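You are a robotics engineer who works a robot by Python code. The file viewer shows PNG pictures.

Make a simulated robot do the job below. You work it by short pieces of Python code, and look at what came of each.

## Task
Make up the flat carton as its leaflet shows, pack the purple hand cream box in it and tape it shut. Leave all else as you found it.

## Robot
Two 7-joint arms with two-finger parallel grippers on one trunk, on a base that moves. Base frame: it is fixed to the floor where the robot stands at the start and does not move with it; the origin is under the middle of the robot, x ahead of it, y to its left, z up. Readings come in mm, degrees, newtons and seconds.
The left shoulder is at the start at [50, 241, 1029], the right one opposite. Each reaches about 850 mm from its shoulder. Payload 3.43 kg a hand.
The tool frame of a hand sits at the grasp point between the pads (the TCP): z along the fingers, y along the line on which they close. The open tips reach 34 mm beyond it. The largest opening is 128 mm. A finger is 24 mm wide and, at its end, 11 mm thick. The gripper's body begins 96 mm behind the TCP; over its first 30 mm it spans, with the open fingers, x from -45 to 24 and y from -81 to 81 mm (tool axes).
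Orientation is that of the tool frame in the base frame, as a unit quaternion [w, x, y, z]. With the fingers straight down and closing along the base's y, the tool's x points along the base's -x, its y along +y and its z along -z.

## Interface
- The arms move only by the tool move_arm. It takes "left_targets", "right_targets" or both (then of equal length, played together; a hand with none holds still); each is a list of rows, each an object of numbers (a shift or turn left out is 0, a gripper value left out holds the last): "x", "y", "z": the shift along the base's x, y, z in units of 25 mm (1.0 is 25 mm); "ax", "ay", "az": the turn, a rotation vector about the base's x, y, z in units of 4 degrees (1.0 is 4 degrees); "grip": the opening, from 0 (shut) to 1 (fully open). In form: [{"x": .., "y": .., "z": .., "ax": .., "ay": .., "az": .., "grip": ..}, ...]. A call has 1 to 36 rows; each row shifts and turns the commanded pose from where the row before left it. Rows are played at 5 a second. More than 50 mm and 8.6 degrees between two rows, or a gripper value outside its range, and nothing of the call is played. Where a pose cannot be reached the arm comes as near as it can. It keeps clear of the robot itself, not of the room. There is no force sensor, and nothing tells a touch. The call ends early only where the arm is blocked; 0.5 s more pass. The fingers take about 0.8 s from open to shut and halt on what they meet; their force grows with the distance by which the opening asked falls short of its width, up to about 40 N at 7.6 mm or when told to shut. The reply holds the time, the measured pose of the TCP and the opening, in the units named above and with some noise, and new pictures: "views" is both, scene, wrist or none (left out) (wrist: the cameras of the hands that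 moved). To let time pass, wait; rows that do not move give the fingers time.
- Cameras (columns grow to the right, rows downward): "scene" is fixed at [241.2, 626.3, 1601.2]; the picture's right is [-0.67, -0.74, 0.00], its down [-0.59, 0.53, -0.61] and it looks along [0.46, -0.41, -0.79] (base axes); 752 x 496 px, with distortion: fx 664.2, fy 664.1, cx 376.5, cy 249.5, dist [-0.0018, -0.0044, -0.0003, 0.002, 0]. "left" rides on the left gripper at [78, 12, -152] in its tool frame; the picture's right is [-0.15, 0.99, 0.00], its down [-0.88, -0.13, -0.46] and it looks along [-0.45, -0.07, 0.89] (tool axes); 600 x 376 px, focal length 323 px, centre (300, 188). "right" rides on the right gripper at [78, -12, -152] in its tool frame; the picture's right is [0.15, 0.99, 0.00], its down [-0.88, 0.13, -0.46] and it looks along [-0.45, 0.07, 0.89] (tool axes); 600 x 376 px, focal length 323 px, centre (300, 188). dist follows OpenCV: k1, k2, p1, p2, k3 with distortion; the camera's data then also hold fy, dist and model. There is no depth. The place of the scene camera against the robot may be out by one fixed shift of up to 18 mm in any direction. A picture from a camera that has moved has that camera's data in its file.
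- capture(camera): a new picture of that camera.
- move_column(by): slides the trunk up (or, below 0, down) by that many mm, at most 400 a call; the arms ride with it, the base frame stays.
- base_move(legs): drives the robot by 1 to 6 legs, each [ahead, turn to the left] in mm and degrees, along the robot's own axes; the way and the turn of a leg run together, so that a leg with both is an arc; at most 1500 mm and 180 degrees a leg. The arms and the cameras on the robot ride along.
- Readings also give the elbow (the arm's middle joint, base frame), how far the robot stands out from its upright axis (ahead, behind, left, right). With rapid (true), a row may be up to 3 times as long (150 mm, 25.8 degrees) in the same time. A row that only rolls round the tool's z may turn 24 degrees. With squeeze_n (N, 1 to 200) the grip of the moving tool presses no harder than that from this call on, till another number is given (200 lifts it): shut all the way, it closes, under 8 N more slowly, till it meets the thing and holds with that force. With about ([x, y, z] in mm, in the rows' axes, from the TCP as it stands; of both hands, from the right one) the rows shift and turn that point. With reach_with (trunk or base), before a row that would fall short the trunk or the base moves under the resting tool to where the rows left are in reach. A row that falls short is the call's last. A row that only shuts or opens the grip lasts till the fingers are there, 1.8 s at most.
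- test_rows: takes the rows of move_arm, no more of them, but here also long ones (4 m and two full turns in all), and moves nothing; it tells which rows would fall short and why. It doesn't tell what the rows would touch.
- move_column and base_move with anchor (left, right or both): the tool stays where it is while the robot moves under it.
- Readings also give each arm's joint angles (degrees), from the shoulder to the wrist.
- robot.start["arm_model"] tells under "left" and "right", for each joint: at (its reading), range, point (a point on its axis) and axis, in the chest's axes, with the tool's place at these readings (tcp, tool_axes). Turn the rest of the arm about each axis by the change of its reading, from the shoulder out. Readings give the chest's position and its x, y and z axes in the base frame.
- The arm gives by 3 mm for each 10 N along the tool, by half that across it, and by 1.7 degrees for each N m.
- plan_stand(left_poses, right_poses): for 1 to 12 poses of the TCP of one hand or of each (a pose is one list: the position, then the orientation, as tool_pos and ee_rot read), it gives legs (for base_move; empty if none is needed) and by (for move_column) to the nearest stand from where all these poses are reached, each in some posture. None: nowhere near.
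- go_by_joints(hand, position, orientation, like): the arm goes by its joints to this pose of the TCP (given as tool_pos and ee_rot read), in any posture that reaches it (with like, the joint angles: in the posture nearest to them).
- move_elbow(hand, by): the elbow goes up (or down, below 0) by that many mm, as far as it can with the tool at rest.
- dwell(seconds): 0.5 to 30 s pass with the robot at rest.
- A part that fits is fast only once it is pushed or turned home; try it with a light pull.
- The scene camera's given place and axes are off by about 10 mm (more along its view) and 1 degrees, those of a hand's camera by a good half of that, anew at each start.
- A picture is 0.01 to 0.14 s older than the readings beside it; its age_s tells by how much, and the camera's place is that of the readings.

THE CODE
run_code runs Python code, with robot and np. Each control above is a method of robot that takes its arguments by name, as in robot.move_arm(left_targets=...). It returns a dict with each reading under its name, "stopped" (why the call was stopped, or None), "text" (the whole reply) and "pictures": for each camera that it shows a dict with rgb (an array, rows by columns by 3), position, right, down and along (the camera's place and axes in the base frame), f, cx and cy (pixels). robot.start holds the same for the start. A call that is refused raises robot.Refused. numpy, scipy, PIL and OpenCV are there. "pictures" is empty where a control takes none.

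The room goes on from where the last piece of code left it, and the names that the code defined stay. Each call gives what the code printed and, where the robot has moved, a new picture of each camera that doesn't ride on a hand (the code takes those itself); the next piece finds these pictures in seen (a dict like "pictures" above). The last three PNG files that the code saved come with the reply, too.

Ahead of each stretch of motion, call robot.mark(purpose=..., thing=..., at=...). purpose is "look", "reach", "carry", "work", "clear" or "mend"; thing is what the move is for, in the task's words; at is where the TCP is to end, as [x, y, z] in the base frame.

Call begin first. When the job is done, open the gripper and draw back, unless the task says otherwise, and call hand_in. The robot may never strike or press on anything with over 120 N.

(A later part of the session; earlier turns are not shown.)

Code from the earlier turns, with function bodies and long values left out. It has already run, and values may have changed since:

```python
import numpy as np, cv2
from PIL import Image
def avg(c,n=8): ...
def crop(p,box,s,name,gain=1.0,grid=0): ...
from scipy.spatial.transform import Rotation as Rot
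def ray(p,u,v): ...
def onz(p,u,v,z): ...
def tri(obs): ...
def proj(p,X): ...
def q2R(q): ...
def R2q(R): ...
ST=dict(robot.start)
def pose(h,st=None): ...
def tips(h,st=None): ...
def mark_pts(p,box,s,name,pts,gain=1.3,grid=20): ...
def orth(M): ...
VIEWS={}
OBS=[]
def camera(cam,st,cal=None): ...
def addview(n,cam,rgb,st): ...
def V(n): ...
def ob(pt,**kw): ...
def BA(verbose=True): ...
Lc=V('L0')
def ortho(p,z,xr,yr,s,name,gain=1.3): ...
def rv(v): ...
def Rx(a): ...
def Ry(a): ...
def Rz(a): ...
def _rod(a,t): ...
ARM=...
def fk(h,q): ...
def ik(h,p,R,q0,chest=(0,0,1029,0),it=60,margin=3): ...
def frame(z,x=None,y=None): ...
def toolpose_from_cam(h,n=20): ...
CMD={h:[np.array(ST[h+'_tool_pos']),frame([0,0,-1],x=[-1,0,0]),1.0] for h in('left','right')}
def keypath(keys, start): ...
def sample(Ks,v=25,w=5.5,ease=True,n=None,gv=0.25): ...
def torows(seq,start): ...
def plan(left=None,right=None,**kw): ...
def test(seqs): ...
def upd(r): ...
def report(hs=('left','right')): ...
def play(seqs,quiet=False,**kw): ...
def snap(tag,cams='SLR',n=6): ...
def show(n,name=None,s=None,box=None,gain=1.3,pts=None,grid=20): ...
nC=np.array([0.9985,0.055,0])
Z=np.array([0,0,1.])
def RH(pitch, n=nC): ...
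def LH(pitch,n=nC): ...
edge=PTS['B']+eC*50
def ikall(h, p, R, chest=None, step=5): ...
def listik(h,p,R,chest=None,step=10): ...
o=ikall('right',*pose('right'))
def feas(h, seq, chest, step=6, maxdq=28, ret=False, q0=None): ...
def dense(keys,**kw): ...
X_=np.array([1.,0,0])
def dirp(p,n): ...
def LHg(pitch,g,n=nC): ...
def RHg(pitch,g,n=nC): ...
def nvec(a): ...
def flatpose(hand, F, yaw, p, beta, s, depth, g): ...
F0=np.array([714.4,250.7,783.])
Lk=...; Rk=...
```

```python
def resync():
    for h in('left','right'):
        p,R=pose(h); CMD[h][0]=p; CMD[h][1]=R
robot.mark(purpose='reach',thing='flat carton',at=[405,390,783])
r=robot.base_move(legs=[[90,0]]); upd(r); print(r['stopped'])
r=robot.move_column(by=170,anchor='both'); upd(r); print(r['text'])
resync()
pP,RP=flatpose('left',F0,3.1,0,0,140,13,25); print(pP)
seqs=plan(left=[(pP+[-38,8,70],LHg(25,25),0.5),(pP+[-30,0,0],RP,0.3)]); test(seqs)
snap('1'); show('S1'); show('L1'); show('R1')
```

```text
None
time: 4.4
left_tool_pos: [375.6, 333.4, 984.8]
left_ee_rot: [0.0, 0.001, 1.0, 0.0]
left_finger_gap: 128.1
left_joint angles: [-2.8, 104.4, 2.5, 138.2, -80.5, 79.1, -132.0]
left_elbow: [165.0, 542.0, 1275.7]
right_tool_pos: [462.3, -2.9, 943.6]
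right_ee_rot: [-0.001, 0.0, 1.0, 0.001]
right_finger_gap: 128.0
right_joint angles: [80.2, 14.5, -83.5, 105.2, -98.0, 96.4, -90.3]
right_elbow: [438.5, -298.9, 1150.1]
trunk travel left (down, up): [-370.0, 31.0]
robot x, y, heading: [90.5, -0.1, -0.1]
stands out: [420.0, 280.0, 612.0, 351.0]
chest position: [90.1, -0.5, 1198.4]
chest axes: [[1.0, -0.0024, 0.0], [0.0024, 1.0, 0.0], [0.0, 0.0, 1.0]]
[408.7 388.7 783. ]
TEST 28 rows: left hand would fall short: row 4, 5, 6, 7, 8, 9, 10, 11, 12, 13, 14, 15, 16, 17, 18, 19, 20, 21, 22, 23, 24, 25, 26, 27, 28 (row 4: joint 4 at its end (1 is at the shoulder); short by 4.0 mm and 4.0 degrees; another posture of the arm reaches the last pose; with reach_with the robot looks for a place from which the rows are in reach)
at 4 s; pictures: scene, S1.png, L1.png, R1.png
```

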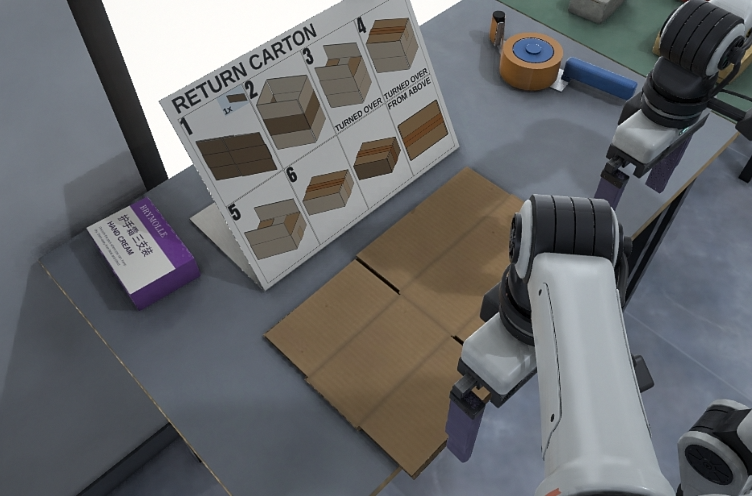

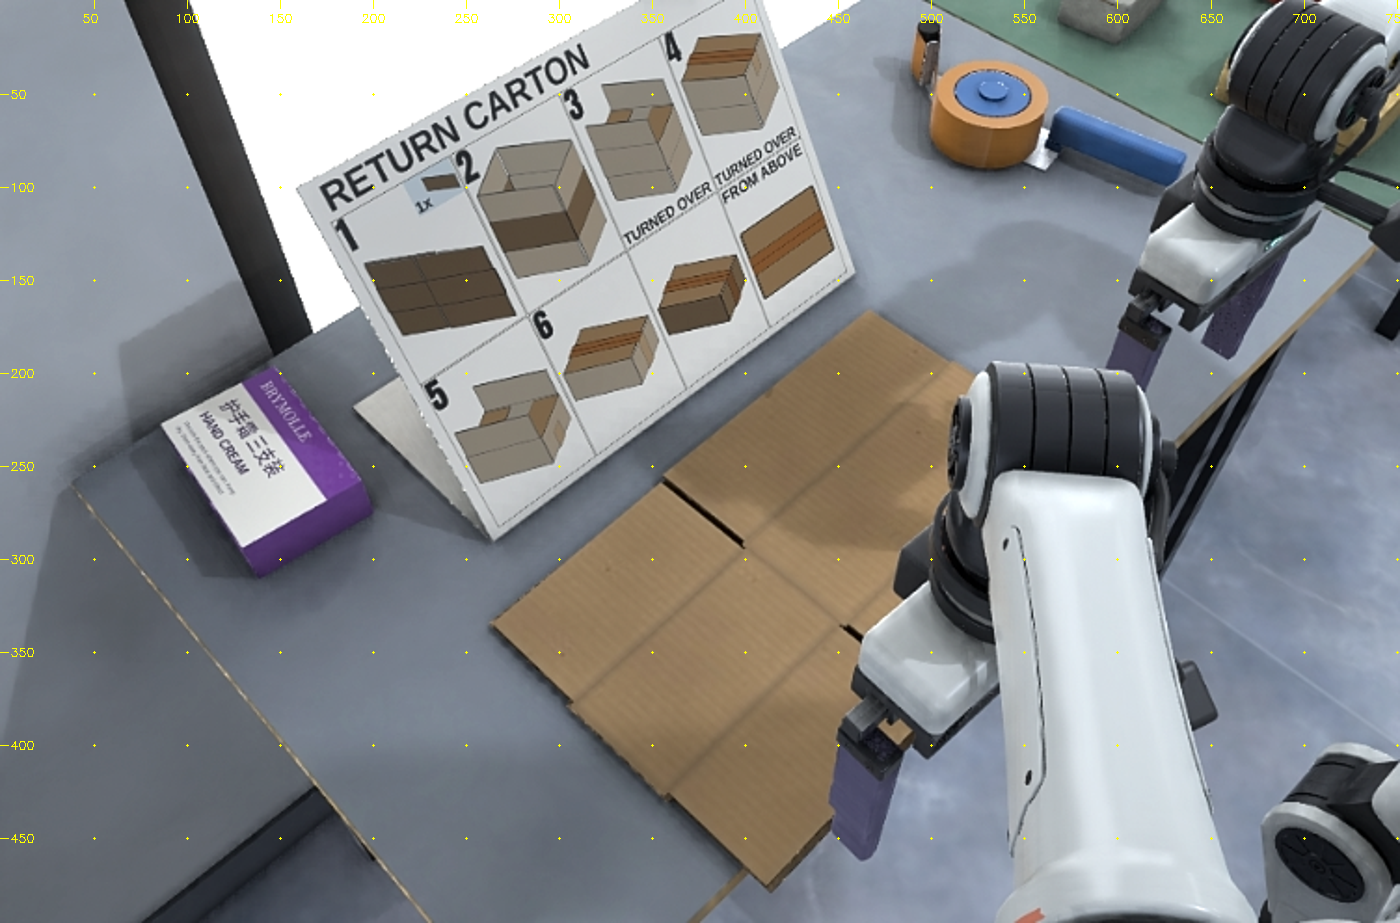

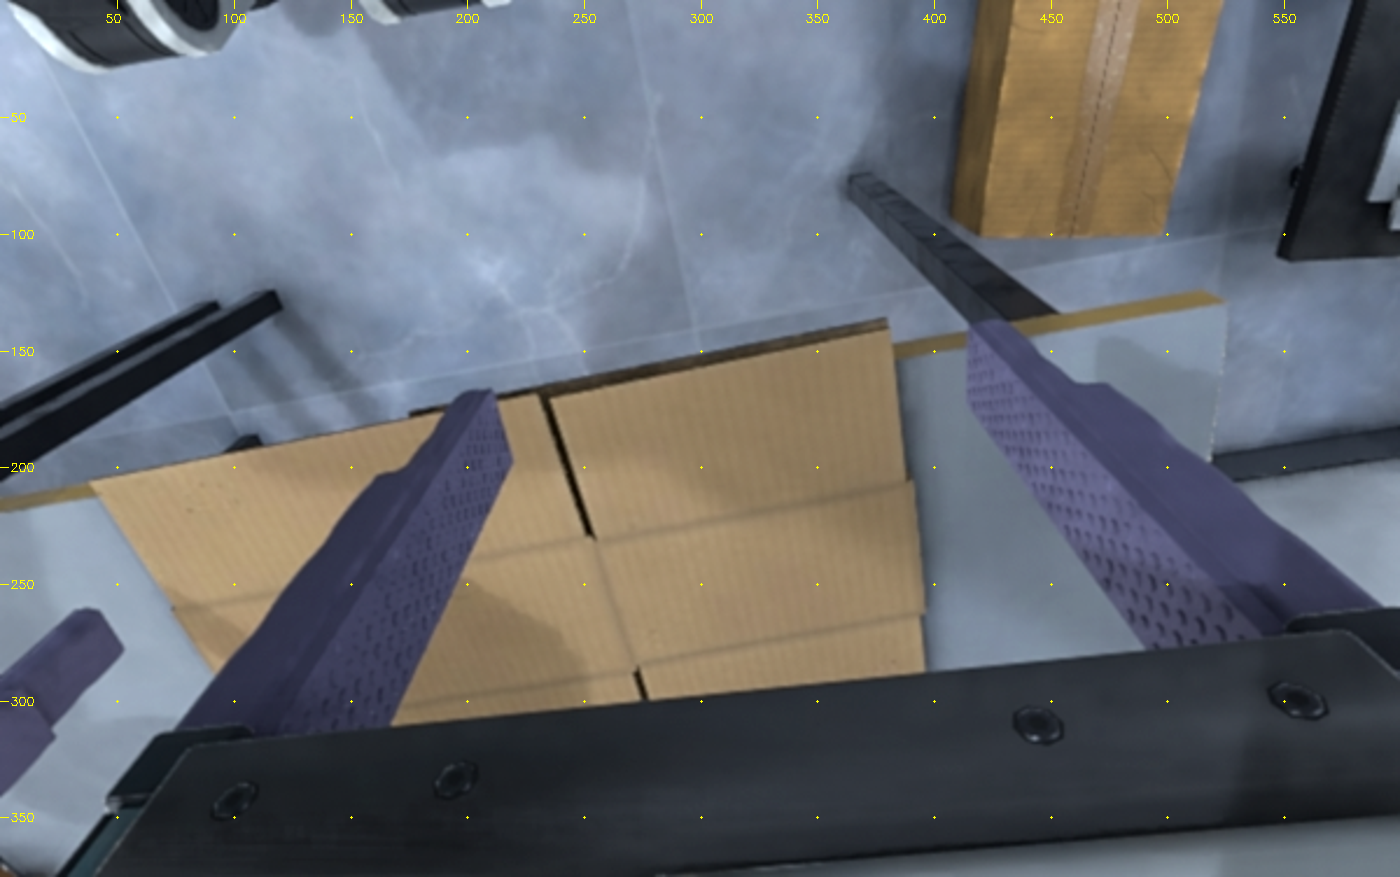

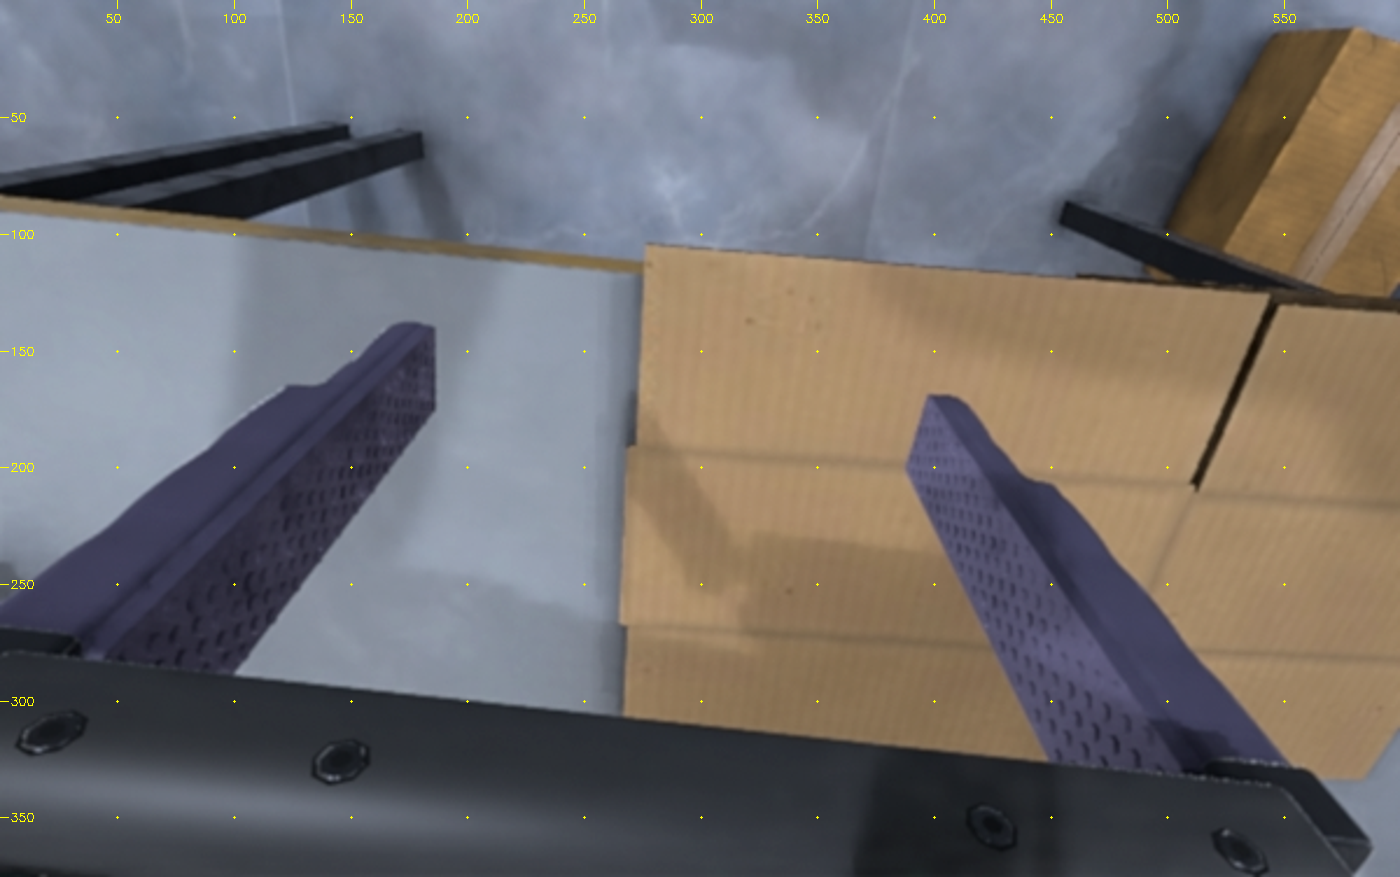

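```python
def montage(items,name='m.png',r=9,s=11,cols=6,gain=1.3):
    T=[]
    for vn,lab,u,v in items:
        im=VIEWS[vn]['rgb']; n=(2*r+1)*s
        M=np.array([[1/s,0,u-r-0.5+0.5/s],[0,1/s,v-r-0.5+0.5/s]])
        a=cv2.warpAffine(im,M,(n,n),flags=cv2.INTER_CUBIC|cv2.WARP_INVERSE_MAP); a=np.clip(a*gain,0,255).astype(np.uint8)
        c=n//2
        for k in range(-r,r+1):
            if k%2==0 and k: cv2.circle(a,(c+k*s,c),1,(255,255,0),-1); cv2.circle(a,(c,c+k*s),1,(255,255,0),-1)
        cv2.circle(a,(c,c),2,(255,0,0),-1); cv2.putText(a,f'{vn} {lab} {u:.1f},{v:.1f}',(2,12),0,.42,(0,255,0),1); a[:,-1]=0;a[-1]=0; T.append(a)
    while len(T)%cols: T.append(np.zeros_like(T[0]))
    Image.fromarray(np.vstack([np.hstack(T[i:i+cols]) for i in range(0,len(T),cols)])).save(name)
it=[('L1','A',380.1,140.1),('L1','B',38.1,206.1),('L1','snL',230.1,167.9),('L1','sni',252.8,230.1),('L1','fl1',390.8,205.2),('L1','fl2',396.4,262.2),('L1','sfi',272.5,285.8),('L1','fr1',72.8,259.6),('L1','tc',524,128),('L1','leg1a',117,123.8),('L1','leg4a',363,74.5),
('R1','B',276.4,104.5),('R1','snL',544,125.5),('R1','sni',512,208.6),('R1','fr1',268.6,191),('R1','fr2',265.2,267.4),('R1','leg1a',180,55.6),('R1','leg4a',456,85.6),
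('S0','fl2',304,379),('S0','fr2',512,193),('S0','sfi',399,293),('S0','sni',452,335.3),('S0','snL',507,376.5),('S0','A',413,474.5),('S0','fl1',357,428.5),('S0','fr1',565.5,229),('L0','snL',246,229.7),('R0','snL',502,206),('S1','t1',647.2,183.7),('S1','t2',659.6,191.8)]
montage(it)
```

```text
at 4 s; pictures: m.png
```

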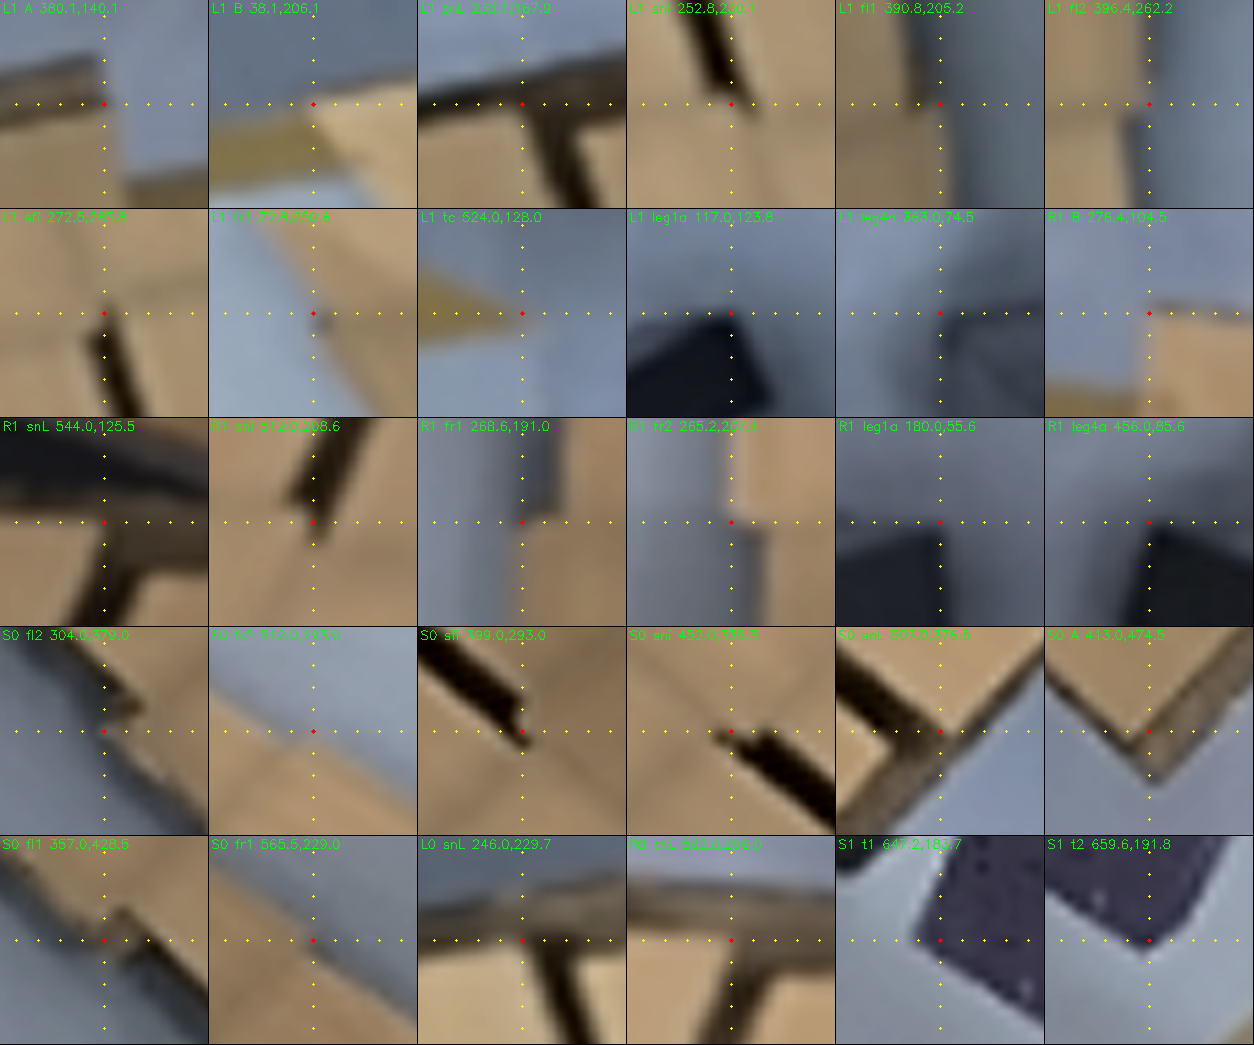

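```python
OBS[:]=[o for o in OBS if not(o[1] in('sn',) or (o[0]=='S0' and o[1] in('A','sni','fl1','fr1')))]
ob('A',L1=(380.6,140.8),S0=(411.5,474.7)); ob('B',L1=(37.3,205.6),R1=(276.2,104.6)); ob('snL',L1=(230.2,168.4),R1=(544.3,125.6),S0=(507,376.5),L0=(246.3,229.7),R0=(502,205.6))
ob('sni',L1=(252.8,229.8),R1=(511,208.7),S0=(453,335.5)); ob('fl1',L1=(391.3,205.5),S0=(357,429)); ob('fl2',L1=(396.3,262.7),S0=(303.6,378.7)); ob('sfi',L1=(272,286.5),S0=(399.6,292.8))
ob('fr1',L1=(72.6,260.8),R1=(267.7,191),S0=(565,229)); ob('fr2',R1=(264.3,267.2),S0=(511.5,193.7)); ob('leg1a',L1=(117.2,123.8),R1=(180,56)); ob('leg4a',L1=(363.2,74.7),R1=(456.3,85.8))
ob(('tip','right',-1,-1),S1=(644.6,183.6)); ob(('tip','right',1,-1),S1=(659.2,193.2))
BA()
for z in (776,780):
    print(z,onz(V('S0'),398,467,z),onz(V('L0'),390,215.3,z),onz(V('L1'),390,152.6,z),onz(V('R0'),260,194.5,z),onz(V('R1'),270,117,z),onz(V('S0'),610,257,z))
CH=lambda: np.array([*ST['chest position'],ST['robot x, y, heading'][2]])
keys=[(np.array([385,420,900.]),LHg(50,28),0.6),(pP+[-32,14,25],LHg(8,25),0.35),(pP+[-28,12,0],RP,0.3)]
seqs=plan(left=keys); test(seqs)
o=feas('left',[CMD['left']]+seqs['left'],CH(),step=4,ret=True,q0=np.array(ST['left_joint angles']))
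for x in o[::3]: print(x)
```

```text
cost 22.63785962172785 [np.float64(11.305973323991218), np.float64(33.79111642421512)]
scene [  7.  -15.9 -18.7  -0.5  -0.8   0.6] [5.  4.9 5.6 0.4 0.4 0.2]
left [ 7.2 -7.  -2.6 -0.5 -0.  -0.1] [0.9 0.7 1.2 0.2 0.2 0.1]
right [ 3.4  5.3  4.7 -0.  -0.1  0.3] [0.9 0.7 1.2 0.3 0.2 0.1]
A [428.5 412.  785.3] [1.5 0.9 3.1]
B [450.7 -20.5 789.7] [0.8 0.6 1.6]
fbox1 [253.6 711.3   0.2] [5.  4.2 1.5]
fbox2 [252.  709.7 133.4] [ 4.3  6.  10.6]
fbox3 [601.2 907.8 135.3] [ 7.6 10.4 15.4]
fl1 [516.1 422.4 786.8] [1.9 1.  3.1]
fl2 [617.  428.9 781.2] [2.7 1.2 3.7]
fr1 [541.5 -19.7 788.8] [1.1 0.8 1.7]
fr2 [644.2 -14.4 789.8] [1.7 1.  2.5]
leg1a [ 525.7 -366.5   -0.1] [4.3 3.6 1.5]
leg1b [ 556.  -363.7    0.1] [4.6 3.9 1.5]
leg2a [ 527.6 -462.9   -0. ] [4.5 4.1 1.5]
leg3a [ 758.2 -497.3    0.1] [5.2 4.5 1.5]
leg4a [490.2 523.1  -0.2] [4.7 3.3 1.5]
sfi [624.7 247.8 793.3] [2.9 1.5 4. ]
snL [435.2 233.3 790.2] [0.9 0.7 1.3]
sni [526.  240.7 790.6] [1.  0.8 1.5]
tile1 [ 719.1 -527.1   -0.2] [5.2 4.6 1.5]
tile2 [684.4 270.8   0. ] [5.3 3.5 1.5]
776 [448.5 415.4 776. ] [449.4 424.4 776. ] [448.6 424.4 776. ] [464.8 -26.4 776. ] [467.2 -26.  776. ] [466.7 -36.  776. ]
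780 [447.5 416.4 780. ] [446.7 423.5 780. ] [446.9 423.4 780. ] [462.6 -26.2 780. ] [466.1 -25.7 780. ] [465.6 -32.8 780. ]
TEST 31 rows: left hand would fall short: row 9, 10, 11, 12, 22, 23, 24, 25, 26, 27, 28, 29, 30, 31 (row 9: joint 4, 7 at its end (1 is at the shoulder); short by 6.0 mm and 5.0 degrees; another posture of the arm reaches the last pose; with reach_with the robot looks for a place from which the rows are in reach)
-1
at 4 s; pictures: scene
```

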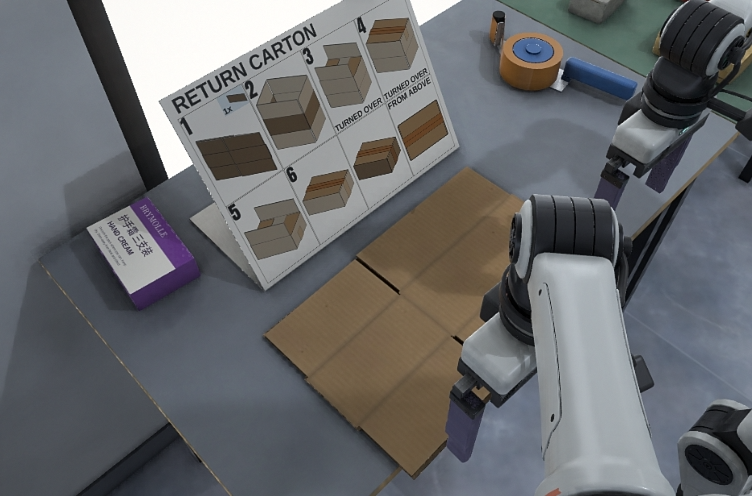

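```python
def LHg(pitch,g,n=nC):
    e=np.cross(Z,n); d=dirp(pitch,n); g=np.radians(g); return frame(d*np.cos(g)-e*np.sin(g),x=-e if abs(g)<1.4 else Z)
def RHg(pitch,g,n=nC):
    e=np.cross(Z,n); d=dirp(pitch,n); g=np.radians(g); return frame(d*np.cos(g)+e*np.sin(g),x=e if abs(g)<1.4 else Z)
F0=np.array([714.4,250.7,783.]); F0=np.array([714.5,250.7,783.])
pP,RP=flatpose('left',F0,3.1,0,0,140,14,25); print(pP)
keys=[(np.array([395,425,900.]),LHg(60,28),0.6),(pP+[-30,18,40],LHg(20,27),0.4),(pP+[-26,12,0],RP,0.3)]
st=[(F0,3.1,0,0),(F0+[0,0,0],3.1,10,25),(F0+[-5,-30,0],3.1,25,30),(F0+[-10,-90,0],2,45,30),(F0+[-20,-150,0],1,70,15),(F0+[-30,-180,0],0,90,0)]
Lk=[(*flatpose('left',*a,140,14,25),0) for a in st]+[(np.array([630,246,975.]),LHg(90,45,X_),0),(np.array([520,190,975.]),LHg(90,45,X_),0),(np.array([480,40,975.]),LHg(90,45,X_),0)]
test(plan(left=keys)); test(plan(left=keys+Lk))
listik('left',pP,RP)
o=feas('left',[CMD['left']]+plan(left=keys+Lk)['left'],CH(),step=4,ret=True,q0=np.array(ST['left_joint angles']))
for x in o[::5]: print(x)
```

```text
[409.8 388.8 783. ]
TEST 30 rows: left hand would fall short: row 25, 26, 27, 28, 29, 30 (row 25: joint 2, 3, 7 at its end (1 is at the shoulder); short by 10.0 mm and 5.0 degrees; another posture of the arm reaches the last pose; with reach_with the robot looks for a place from which the rows are in reach)
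TEST 69 rows: left hand would fall short: row 14, 15, 16, 17, 18, 19 (row 14: joint 2, 3, 7 at its end (1 is at the shoulder); short by 24.0 mm and 11.0 degrees; another posture of the arm reaches the last pose; with reach_with the robot looks for a place from which the rows are in reach)
-180 [  31.   68. -123.   84. -100.  -88. -102.] [ 200.  521. 1080.] 24
-180 [  31.   68. -123.   84.   80.   88.   78.] [ 200.  521. 1080.] 24
-170 [  43.   63. -142.   84.  -92.  -95. -103.] [ 232.  512. 1079.] 5
-170 [  43.   63. -142.   84.   88.   95.   77.] [ 232.  512. 1079.] 5
-20 [  11.  -11.   96.   84.   72. -113.  -20.] [198. 198. 896.] 2
-20 [  11.  -11.   96.   84. -108.  113.  160.] [198. 198. 896.] 2
-10 [   4.  -12.   87.   84.   80. -106.  -18.] [165. 198. 892.] 9
-10 [   4.  -12.   87.   84. -100.  106.  162.] [165. 198. 892.] 9
0 [ -2. -11.  78.  84.  87. -99. -17.] [132. 202. 890.] 12
0 [ -2. -11.  78.  84. -93.  99. 163.] [132. 202. 890.] 9
10 [ -9.  -9.  69.  84.  94. -93. -17.] [101. 211. 892.] 14
10 [ -9.  -9.  69.  84. -86.  93. 163.] [101. 211. 892.] 9
20 [-15.  -6.  61.  84. 102. -86. -18.] [ 71. 225. 896.] 17
20 [-15.  -6.  61.  84. -78.  86. 162.] [ 71. 225. 896.] 10
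30 [-20.  -2.  53.  84. 109. -79. -20.] [ 45. 243. 903.] 21
30 [-20.  -2.  53.  84. -71.  79. 160.] [ 45. 243. 903.] 12
40 [-25.   2.  45.  84. 117. -73. -23.] [ 22. 265. 912.] 25
40 [-25.   2.  45.  84. -63.  73. 157.] [ 22. 265. 912.] 15
50 [-30.   7.  38.  84. 126. -67. -27.] [  3. 289. 924.] 30
50 [-30.   7.  38.  84. -54.  67. 153.] [  3. 289. 924.] 19
60 [-33.  12.  31.  84. 135. -62. -32.] [-11. 316. 938.] 29
60 [-33.  12.  31.  84. -45.  62. 148.] [-11. 316. 938.] 24
70 [-37.  18.  25.  84. 146. -58. -38.] [-19. 344. 953.] 18
70 [-37.  18.  25.  84. -34.  58. 142.] [-19. 344. 953.] 29
80 [-39.  24.  18.  84. 157. -55. -45.] [-22. 373. 969.] 7
80 [-39.  24.  18.  84. -23.  55. 135.] [-22. 373. 969.] 27
90 [-41.  30.  11.  84. -11.  53. 127.] [-18. 401. 985.] 25
100 [-42.  37.   4.  84.   2.  52. 119.] [ -10.  428. 1002.] 24
110 [-42.  44.  -3.  84.  14.  53. 110.] [   4.  453. 1018.] 24
120 [ -41.   50.  -12.   84. -154.  -56.  -78.] [  23.  476. 1033.] 10
120 [-41.  50. -12.  84.  26.  56. 102.] [  23.  476. 1033.] 25
130 [ -38.   56.  -22.   84. -143.  -59.  -85.] [  47.  495. 1046.] 21
130 [-38.  56. -22.  84.  37.  59.  95.] [  47.  495. 1046.] 28
140 [ -32.   62.  -34.   84. -133.  -64.  -90.] [  74.  509. 1058.] 31
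140 [-32.  62. -34.  84.  47.  64.  90.] [  74.  509. 1058.] 34
140 [ 148.  118.  146.   84. -133.  -64.  -90.] [  74.  509. 1058.] 1
140 [148. 118. 146.  84.  47.  64.  90.] [  74.  509. 1058.] 1
150 [ -21.   67.  -51.   84. -123.  -69.  -95.] [ 103.  520. 1067.] 41
150 [-21.  67. -51.  84.  57.  69.  85.] [ 103.  520. 1067.] 45
150 [ 159.  113.  129.   84. -123.  -69.  -95.] [ 103.  520. 1067.] 11
150 [159. 113. 129.  84.  57.  69.  85.] [ 103.  520. 1067.] 11
160 [  -5.   70.  -74.   84. -115.  -75.  -98.] [ 135.  525. 1074.] 40
160 [ -5.  70. -74.  84.  65.  75.  82.] [ 135.  525. 1074.] 40
170 [  14.   70. -100.   84. -107.  -81. -101.] [ 168.  526. 1079.] 34
170 [  14.   70. -100.   84.   73.   81.   79.] [ 168.  526. 1079.] 34
-2
at 4 s; pictures: scene
```

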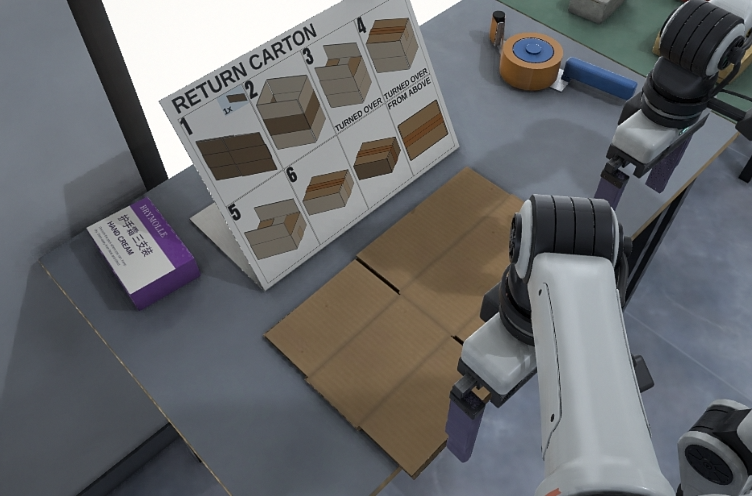

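```python
def qtest(seqs):
    kw={}
    for h,s in seqs.items():
        idx=np.unique(np.round(np.linspace(0,len(s)-1,min(36,len(s)))).astype(int)); kw[h+'_targets']=torows([s[i] for i in idx],CMD[h])
    return robot.test_rows(**kw)
r=qtest(plan(left=keys)); print({k:v for k,v in r.items() if k!='pictures'})
sq=[CMD['left']]+plan(left=keys+Lk,v=12,w=2.5)['left']
o=feas('left',sq,CH(),step=4,ret=True,q0=np.array(ST['left_joint angles']),maxdq=40)
if isinstance(o,tuple): print(o)
else:
    for x,s in list(zip(o,sq))[::6]: print(x[0],x[1],x[2],round(x[3]),s[0])
```

```text
{'stopped': None, 'text': 'left hand would fall short: row 25, 26, 27, 28, 29, 30 (row 25: joint 2, 3, 7 at its end (1 is at the shoulder); short by 10.0 mm and 5.0 degrees; another posture of the arm reaches the last pose; with reach_with the robot looks for a place from which the rows are in reach)', 'left hand would fall short': 'row 25, 26, 27, 28, 29, 30 (row 25: joint 2, 3, 7 at its end (1 is at the shoulder); short by 10.0 mm and 5.0 degrees; another posture of the arm reaches the last pose; with reach_with the robot looks for a place from which the rows are in reach)'}
(-2, 56)
at 4 s; pictures: scene
```

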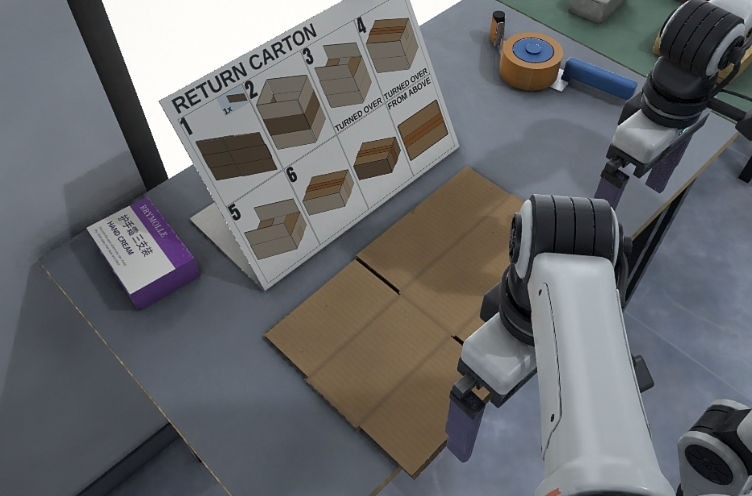

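```python
def fam(h,p,R,chest=None):
    o=ikall(h,p,R,chest,10); o=[x for x in o if x[1][5]>0]
    return o
for k in (0,12,24,36,44,50,56,60,75,90):
    print('k',k,sq[k][0],'z',np.round(sq[k][1][:,2]*100))
    for x in fam('left',sq[k][0],sq[k][1])[::2]: print('   ',x[0],np.round(x[1]),np.round(x[2]))
```

```text
.  484. 1389.]
    150 [  -9.  147.  -12.  138.  -54.   38. -151.] [ 198.  413. 1450.]
k 12 [388.2 379.9 971.5] z [  6. -22. -97.]
    -180 [159.  17. 144. 129.  23.  32. 145.] [ 263.  340. 1466.]
    -160 [147.   3. 137. 129.  50.  43. 121.] [ 320.  270. 1450.]
    -140 [134.  -9. 127. 129.  66.  59. 108.] [ 371.  208. 1404.]
    -120 [118. -18. 114. 129.  77.  76. 102.] [ 409.  163. 1333.]
    -100 [100. -23.  98. 129.  86.  94.  99.] [ 430.  139. 1246.]
    60 [ -16.   63.   33.  129.  -92.  109. -128.] [ 121.  521. 1067.]
    70 [ -29.   70.   41.  129.  -88.  100. -128.] [ 108.  536. 1109.]
    80 [ -53.   76.   59.  129.  -84.   91. -128.] [ 100.  545. 1154.]
    90 [  89.  102.  -88.  129.  -80.   82. -130.] [  97.  548. 1200.]
    110 [  29.  111.  -40.  129.  -70.   64. -135.] [ 106.  535. 1291.]
    130 [   8.  125.  -30.  129.  -56.   48. -145.] [ 135.  499. 1371.]
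    150 [  -5.  141.  -30.  129.  -33.   35. -164.] [ 179.  444. 1430.]
k 24 [393.9 411.8 943.6] z [ 22. -39. -90.]
    -180 [154.  29. 134. 121.  41.  39. 143.] [ 267.  405. 1429.]
    -160 [140.  18. 130. 121.  61.  53. 127.] [ 335.  350. 1414.]
    -140 [126.   8. 123. 121.  74.  69. 120.] [ 393.  298. 1370.]
    -120 [111.  -0. 113. 121.  84.  86. 116.] [ 433.  257. 1303.]
    -100 [ 95.  -6. 102. 121.  94. 104. 116.] [ 450.  229. 1220.]
    40 [ -14.   42.   44.  121. -100.  114. -121.] [101. 459. 981.]
    50 [ -23.   48.   45.  121.  -95.  106. -120.] [  79.  482. 1013.]
    60 [ -33.   54.   48.  121.  -90.   97. -120.] [  62.  501. 1049.]
    70 [ -45.   60.   53.  121.  -85.   88. -120.] [  50.  517. 1089.]
    80 [ -60.   65.   61.  121.  -80.   79. -121.] [  44.  528. 1132.]
    90 [ 100.  112. -106.  121.  -75.   71. -123.] [  45.  535. 1176.]
    110 [  54.  112.  -73.  121.  -62.   54. -130.] [  64.  535. 1262.]
    130 [  19.  121.  -52.  121.  -43.   40. -145.] [ 105.  515. 1339.]
    150 [  -2.  132.  -45.  121.  -11.   32. -172.] [ 163.  480. 1395.]
    160 [-11. 138. -44. 121.   8.  31. 171.] [ 197.  457. 1414.]
    170 [-18. 145. -44. 121.  26.  34. 155.] [ 232.  432. 1426.]
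k 36 [395.  424.7 907.4] z [ 43. -45. -79.]
    -180 [151.  42. 129. 119.  59.  43. 142.] [ 258.  461. 1383.]
    -170 [143.  37. 130. 119.  68.  51. 137.] [ 296.  439. 1380.]
    -160 [135.  32. 129. 119.  75.  59. 133.] [ 332.  416. 1369.]
    -140 [119.  21. 125. 119.  86.  76. 130.] [ 392.  369. 1327.]
    -120 [104.  12. 119. 119.  96.  94. 131.] [ 433.  324. 1263.]
    -100 [ 89.   5. 110. 119. 106. 111. 134.] [ 447.  288. 1185.]
    40 [ -23.   32.   51.  119. -100.  101. -109.] [ 51. 417. 959.]
    50 [ 149.  143. -130.  119.  -95.   92. -108.] [ 28. 440. 989.]
    60 [ 140.  138. -129.  119.  -90.   83. -108.] [  11.  461. 1023.]
    70 [ 131.  132. -128.  119.  -85.   75. -108.] [  -0.  481. 1061.]
    80 [ 120.  127. -125.  119.  -80.   66. -110.] [  -4.  498. 1101.]
    100 [  93.  119. -113.  119.  -67.   49. -116.] [   8.  521. 1185.]
    120 [  56.  115.  -90.  119.  -46.   35. -130.] [  47.  529. 1263.]
    140 [  18.  119.  -67.  119.   -9.   26. -161.] [ 106.  521. 1327.]
    170 [160.  48. 128. 119.  48.  36. 150.] [ 219.  480. 1380.]
k 44 [390.6 420.9 876.6] z [ 64. -43. -64.]
    -180 [148.  56. 126. 119.  76.  50. 115.] [ 234.  508. 1327.]
    -170 [137.  51. 130. 119.  82.  59. 113.] [ 275.  491. 1323.]
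    -160 [128.  46. 132. 119.  87.  68. 112.] [ 313.  472. 1314.]
    -150 [119.  40. 133. 119.  92.  76. 112.] [ 347.  450. 1297.]
    -140 [111.  34. 132. 119.  97.  85. 112.] [ 377.  426. 1276.]
    -120 [ 96.  23. 128. 119. 107. 102. 116.] [ 419.  376. 1217.]
    10 [  -7.    5.   66.  119. -114.  112. -132.] [110. 286. 893.]
    30 [ -22.   13.   58.  119. -103.   95. -127.] [ 37. 327. 919.]
    50 [ -37.   23.   52.  119.  -93.   78. -124.] [-17. 376. 967.]
    70 [ -52.   34.   48.  119.  -83.   60. -125.] [ -46.  426. 1033.]
    80 [ -59.   40.   47.  119.  -77.   52. -127.] [ -50.  450. 1070.]
    90 [ 112.  135. -132.  119.  -70.   43. -130.] [ -46.  472. 1108.]
    110 [  91.  124. -127.  119.  -48.   28. -145.] [ -17.  508. 1183.]
    140 [ 41. 113. -97. 119.  25.  22. 152.] [  71.  533. 1276.]
    160 [ -1. 115. -70. 119.  59.  34. 124.] [ 150.  529. 1314.]
    170 [-18. 119. -60. 119.  69.  42. 118.] [ 192.  520. 1323.]
k 50 [382.6 412.2 845.6] z [ 79. -42. -46.]
    -180 [140.  72. 131. 113.  79.  61.  95.] [ 203.  540. 1252.]
    -170 [124.  66. 141. 113.  85.  69.  93.] [ 244.  529. 1250.]
    -160 [113.  60. 145. 113.  90.  77.  93.] [ 283.  513. 1241.]
    -140 [ 98.  46. 146. 113. 101.  94.  95.] [ 349.  471. 1210.]
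    -120 [ 85.  33. 142. 113. 113. 111. 100.] [ 393.  418. 1161.]
    10 [  -9.   -5.   72.  113. -107.  103. -154.] [ 96. 234. 891.]
    30 [ -24.    2.   60.  113.  -96.   87. -150.] [ 22. 269. 913.]
    50 [ -38.   12.   50.  113.  -85.   70. -150.] [-34. 318. 953.]
    70 [ -50.   23.   42.  113.  -73.   53. -153.] [ -66.  374. 1008.]
    90 [ -62.   36.   37.  113.  -55.   38. -164.] [ -69.  431. 1070.]
    110 [ 105.  131. -146.  113.  -24.   27.  172.] [ -43.  482. 1133.]
    130 [  88.  117. -143.  113.   21.   27.  134.] [   9.  522. 1187.]
    150 [  55.  106. -124.  113.   54.   37.  108.] [  79.  544. 1228.]
    170 [166.  76. 112. 113.  72.  52.  97.] [ 161.  546. 1250.]
k 56 [379.9 405.7 813.9] z [ 88. -40. -25.]
    80 [-50.  23.  32. 101. -46.  48. 168.] [ -65.  371. 1005.]
    100 [-58.  36.  23. 101. -20.  39. 149.] [ -58.  431. 1054.]
    120 [-65.  51.  14. 101.  12.  38. 124.] [ -25.  484. 1099.]
    170 [158.  92. 118. 101.  69.  65.  87.] [ 139.  550. 1167.]
k 60 [381.5 403.5 789.4] z [ 92. -38. -10.]
    -180 [  22.   76. -113.   89.   74.   81.   81.] [ 169.  537. 1110.]
    -10 [   6.  -10.   93.   89. -107.  113.  168.] [172. 204. 892.]
    10 [ -8.  -9.  76.  89. -92.  99. 170.] [103. 211. 892.]
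    30 [-21.  -4.  60.  89. -78.  84. 169.] [ 40. 236. 905.]
    50 [-32.   4.  46.  89. -63.  71. 164.] [-10. 279. 929.]
    70 [-41.  15.  33.  89. -45.  60. 155.] [-39. 332. 962.]
    90 [-47.  27.  21.  89. -22.  52. 140.] [ -46.  390. 1000.]
    110 [-51.  41.   8.  89.   3.  49. 122.] [ -29.  445. 1037.]
    130 [-52.  55.  -6.  89.  29.  53. 105.] [  11.  492. 1070.]
    150 [-43.  68. -28.  89.  50.  62.  92.] [  67.  524. 1095.]
    160 [149. 107. 133.  89.  59.  68.  87.] [ 100.  533. 1103.]
k 75 [425.3 389.8 843. ] z [ 84. -38. -39.]
    -180 [-64. 112. -24. 114.  92.  67.  86.] [ 246.  531. 1229.]
    -20 [  12.  -15.   85.  114. -124.  114. -167.] [208. 181. 901.]
    0 [  -4.  -11.   70.  114. -111.   99. -159.] [126. 199. 891.]
    20 [ -19.   -4.   57.  114. -101.   82. -155.] [ 50. 237. 901.]
    40 [ -32.    7.   46.  114.  -91.   65. -153.] [ -8. 291. 930.]
    60 [ -43.   19.   37.  114.  -79.   48. -155.] [-44. 354. 976.]
    80 [ -53.   33.   30.  114.  -62.   32. -163.] [ -51.  418. 1031.]
    140 [  82.  102. -146.  114.   64.   34.   95.] [  84.  546. 1190.]
    160 [157.  82. 127. 114.  81.  50.  87.] [ 163.  550. 1219.]
    170 [-52. 104. -30. 114.  86.  59.  86.] [ 205.  543. 1227.]
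k 90 [487.1 347.4 975. ] z [ 45. -40. -80.]
    -180 [152.  22. 145. 125.  74.  39. 159.] [ 290.  366. 1440.]
    -160 [140.   8. 139. 125.  85.  56. 155.] [ 347.  297. 1424.]
    -140 [128.  -4. 129. 125.  94.  74. 154.] [ 393.  233. 1379.]
    -120 [113. -14. 117. 125. 103.  92. 157.] [ 425.  183. 1310.]
    -100 [ 96. -20. 103. 125. 112. 109. 163.] [ 438.  153. 1225.]
    30 [   1.   36.   30.  125. -110.  105.  -80.] [164. 431. 954.]
    50 [ -11.   51.   29.  125. -100.   88.  -75.] [ 124.  489. 1012.]
    70 [-28.  66.  34. 125. -92.  70. -73.] [ 102.  529. 1091.]
    80 [-45.  73.  45. 125. -88.  61. -73.] [  98.  541. 1134.]
    90 [ 105.  102. -111.  125.  -83.   52.  -74.] [  99.  548. 1180.]
    110 [ 30. 106. -46. 125. -69.  34. -80.] [ 117.  542. 1268.]
    130 [   2.  120.  -30.  125.  -40.   19. -103.] [ 153.  513. 1347.]
    150 [ -12.  136.  -29.  125.   26.   17. -163.] [ 203.  464. 1405.]
at 4 s; pictures: none, as the robot has not moved
```

```python
def LHo(pitch,g,n=nC): return LHg(pitch,g,n)@np.diag([-1,-1,1])
def RHo(pitch,g,n=nC): return RHg(pitch,g,n)@np.diag([-1,-1,1])
FL=np.diag([-1.,-1,1])
def fkw(h,q,ch=None):
    ch=CH() if ch is None else ch; t,R,Ps,As=fk(h,q); Rc=Rz(ch[3]); return Rc@t+ch[:3],Rc@R,Ps@Rc.T+ch[:3]
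def jkeys(h,q1,g1=None,n=8,q0=None,pend=None):
    q0=np.array(ST[h+'_joint angles']) if q0 is None else q0; g0=CMD[h][2]; g1=g0 if g1 is None else g1; out=[]
    for i in range(1,n+1):
        p,R,_=fkw(h,q0+(q1-q0)*i/n); out.append((p,R,g0+(g1-g0)*i/n))
    if pend is not None: out[-1]=(pend[0],pend[1],g1)
    return out
def pick(h,p,R,qref,chest=None,w=None):
    o=ikall(h,p,R,chest,3); return min(o,key=lambda x:np.sum((x[1]-qref)**2))
RP=LHo(0,25); pre=pP+[-30,14,0]
x=pick('left',pre,RP,np.array([-30,7,38,84,-54,67,-27])); print(x)
kj=jkeys('left',x[1],0.3,pend=(pre,RP))
for k in kj: print(k[0],np.round(k[1][:,2],2),np.round(k[1][:,0],2))
Lk=[(p,R@FL,0) for p,R,g in Lk]
test(plan(left=kj)); test(plan(left=kj+Lk))
```

```text
(57, array([-32.7,   7.7,  40.1,  82.4, -50.9,  70.8, -28.3]), array([-11.4, 295. , 933. ]), np.float64(30.687252172801095))
[404.3 303.2 979. ] [ 0.  -0.3 -1. ] [-0.9 -0.3  0.1]
[430.4 285.  976.6] [ 0.1 -0.5 -0.9] [-0.7 -0.6  0.3]
[453.4 282.2 973. ] [ 0.1 -0.7 -0.7] [-0.4 -0.7  0.6]
[470.3 295.2 962. ] [ 0.3 -0.8 -0.5] [-0.1 -0.5  0.8]
[476.4 320.8 938.7] [ 0.4 -0.8 -0.3] [ 0.3 -0.2  0.9]
[466.4 353.2 900. ] [ 0.6 -0.8 -0.1] [0.5 0.3 0.8]
[435.2 383.8 846.7] [ 0.8 -0.6 -0. ] [0.6 0.7 0.5]
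[379.8 402.8 783. ] [ 0.9 -0.4  0. ] [0.4 0.9 0. ]
TEST 45 rows: every row is in reach
TEST 84 rows: every row is in reach
at 4 s; pictures: scene
```

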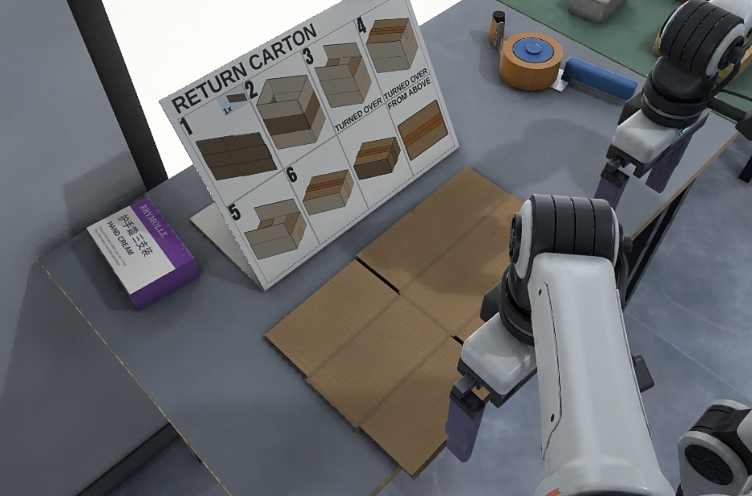

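```python
xs=[400,420,435,440,432,408,380]
kj2=[(np.array([xs[i],k[0][1],k[0][2]]),k[1],k[2]) for i,k in enumerate(kj[:-1])]+[kj[-1]]
seqs=plan(left=kj2,w=7.5,v=35); r=test(seqs); r2=test(plan(left=kj2+Lk))
if 'every row' in r['text']:
    robot.mark(purpose='reach',thing='flat carton',at=list(pP))
    play(seqs); snap('2'); show('L2',pts=tips('left'))
```

```text
TEST 34 rows: every row is in reach
TEST 84 rows: every row is in reach
left pos [379.5 402.5 784.7] err [-0.3 -0.3  1.7] rot err [-0.   0.2  0.1] gap 37.9 q [1.5, 71.9, -88.4, 83.2, 68.8, 82.8, -99.3] elb [144.5, 527.7, 1082.5]
t 11.5 chest [89.4, -0.2, 1198.0] base [90.5, -0.1, -0.1]
at 12 s; pictures: scene, L2.png
```

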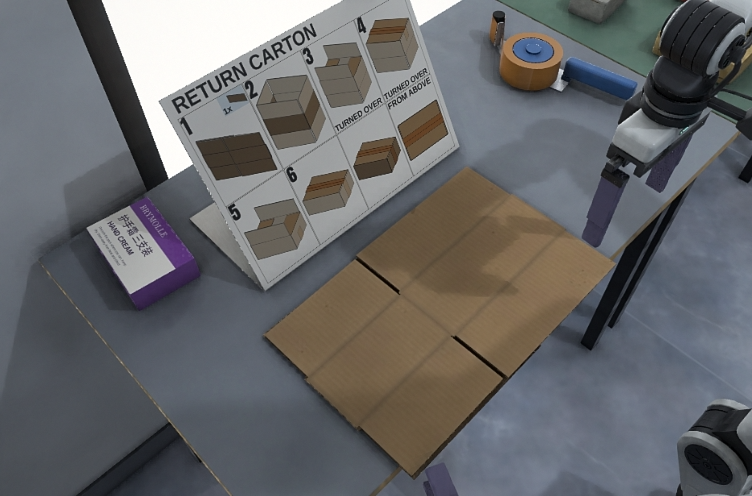

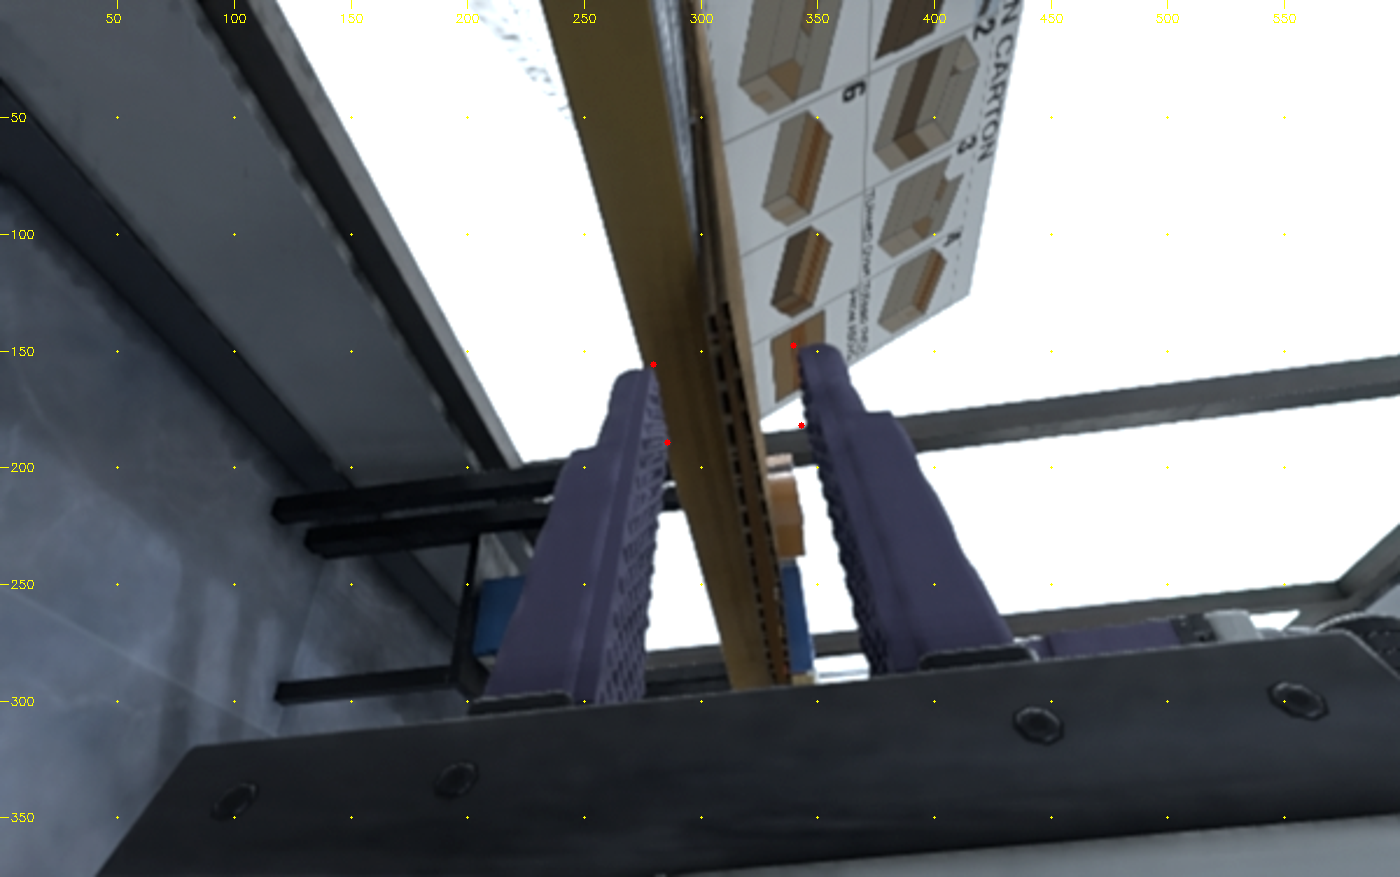

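```python
show('L2','a.png',box=(260,80,380,200),gain=2.0,grid=10); show('L2','b.png',box=(270,170,390,300),gain=2.0,grid=10); show('S2','c.png',box=(380,420,480,496),grid=10)
test(plan(left=Lk))
```

```text
TEST 42 rows: every row is in reach
at 12 s; pictures: scene, a.png, b.png, c.png
```

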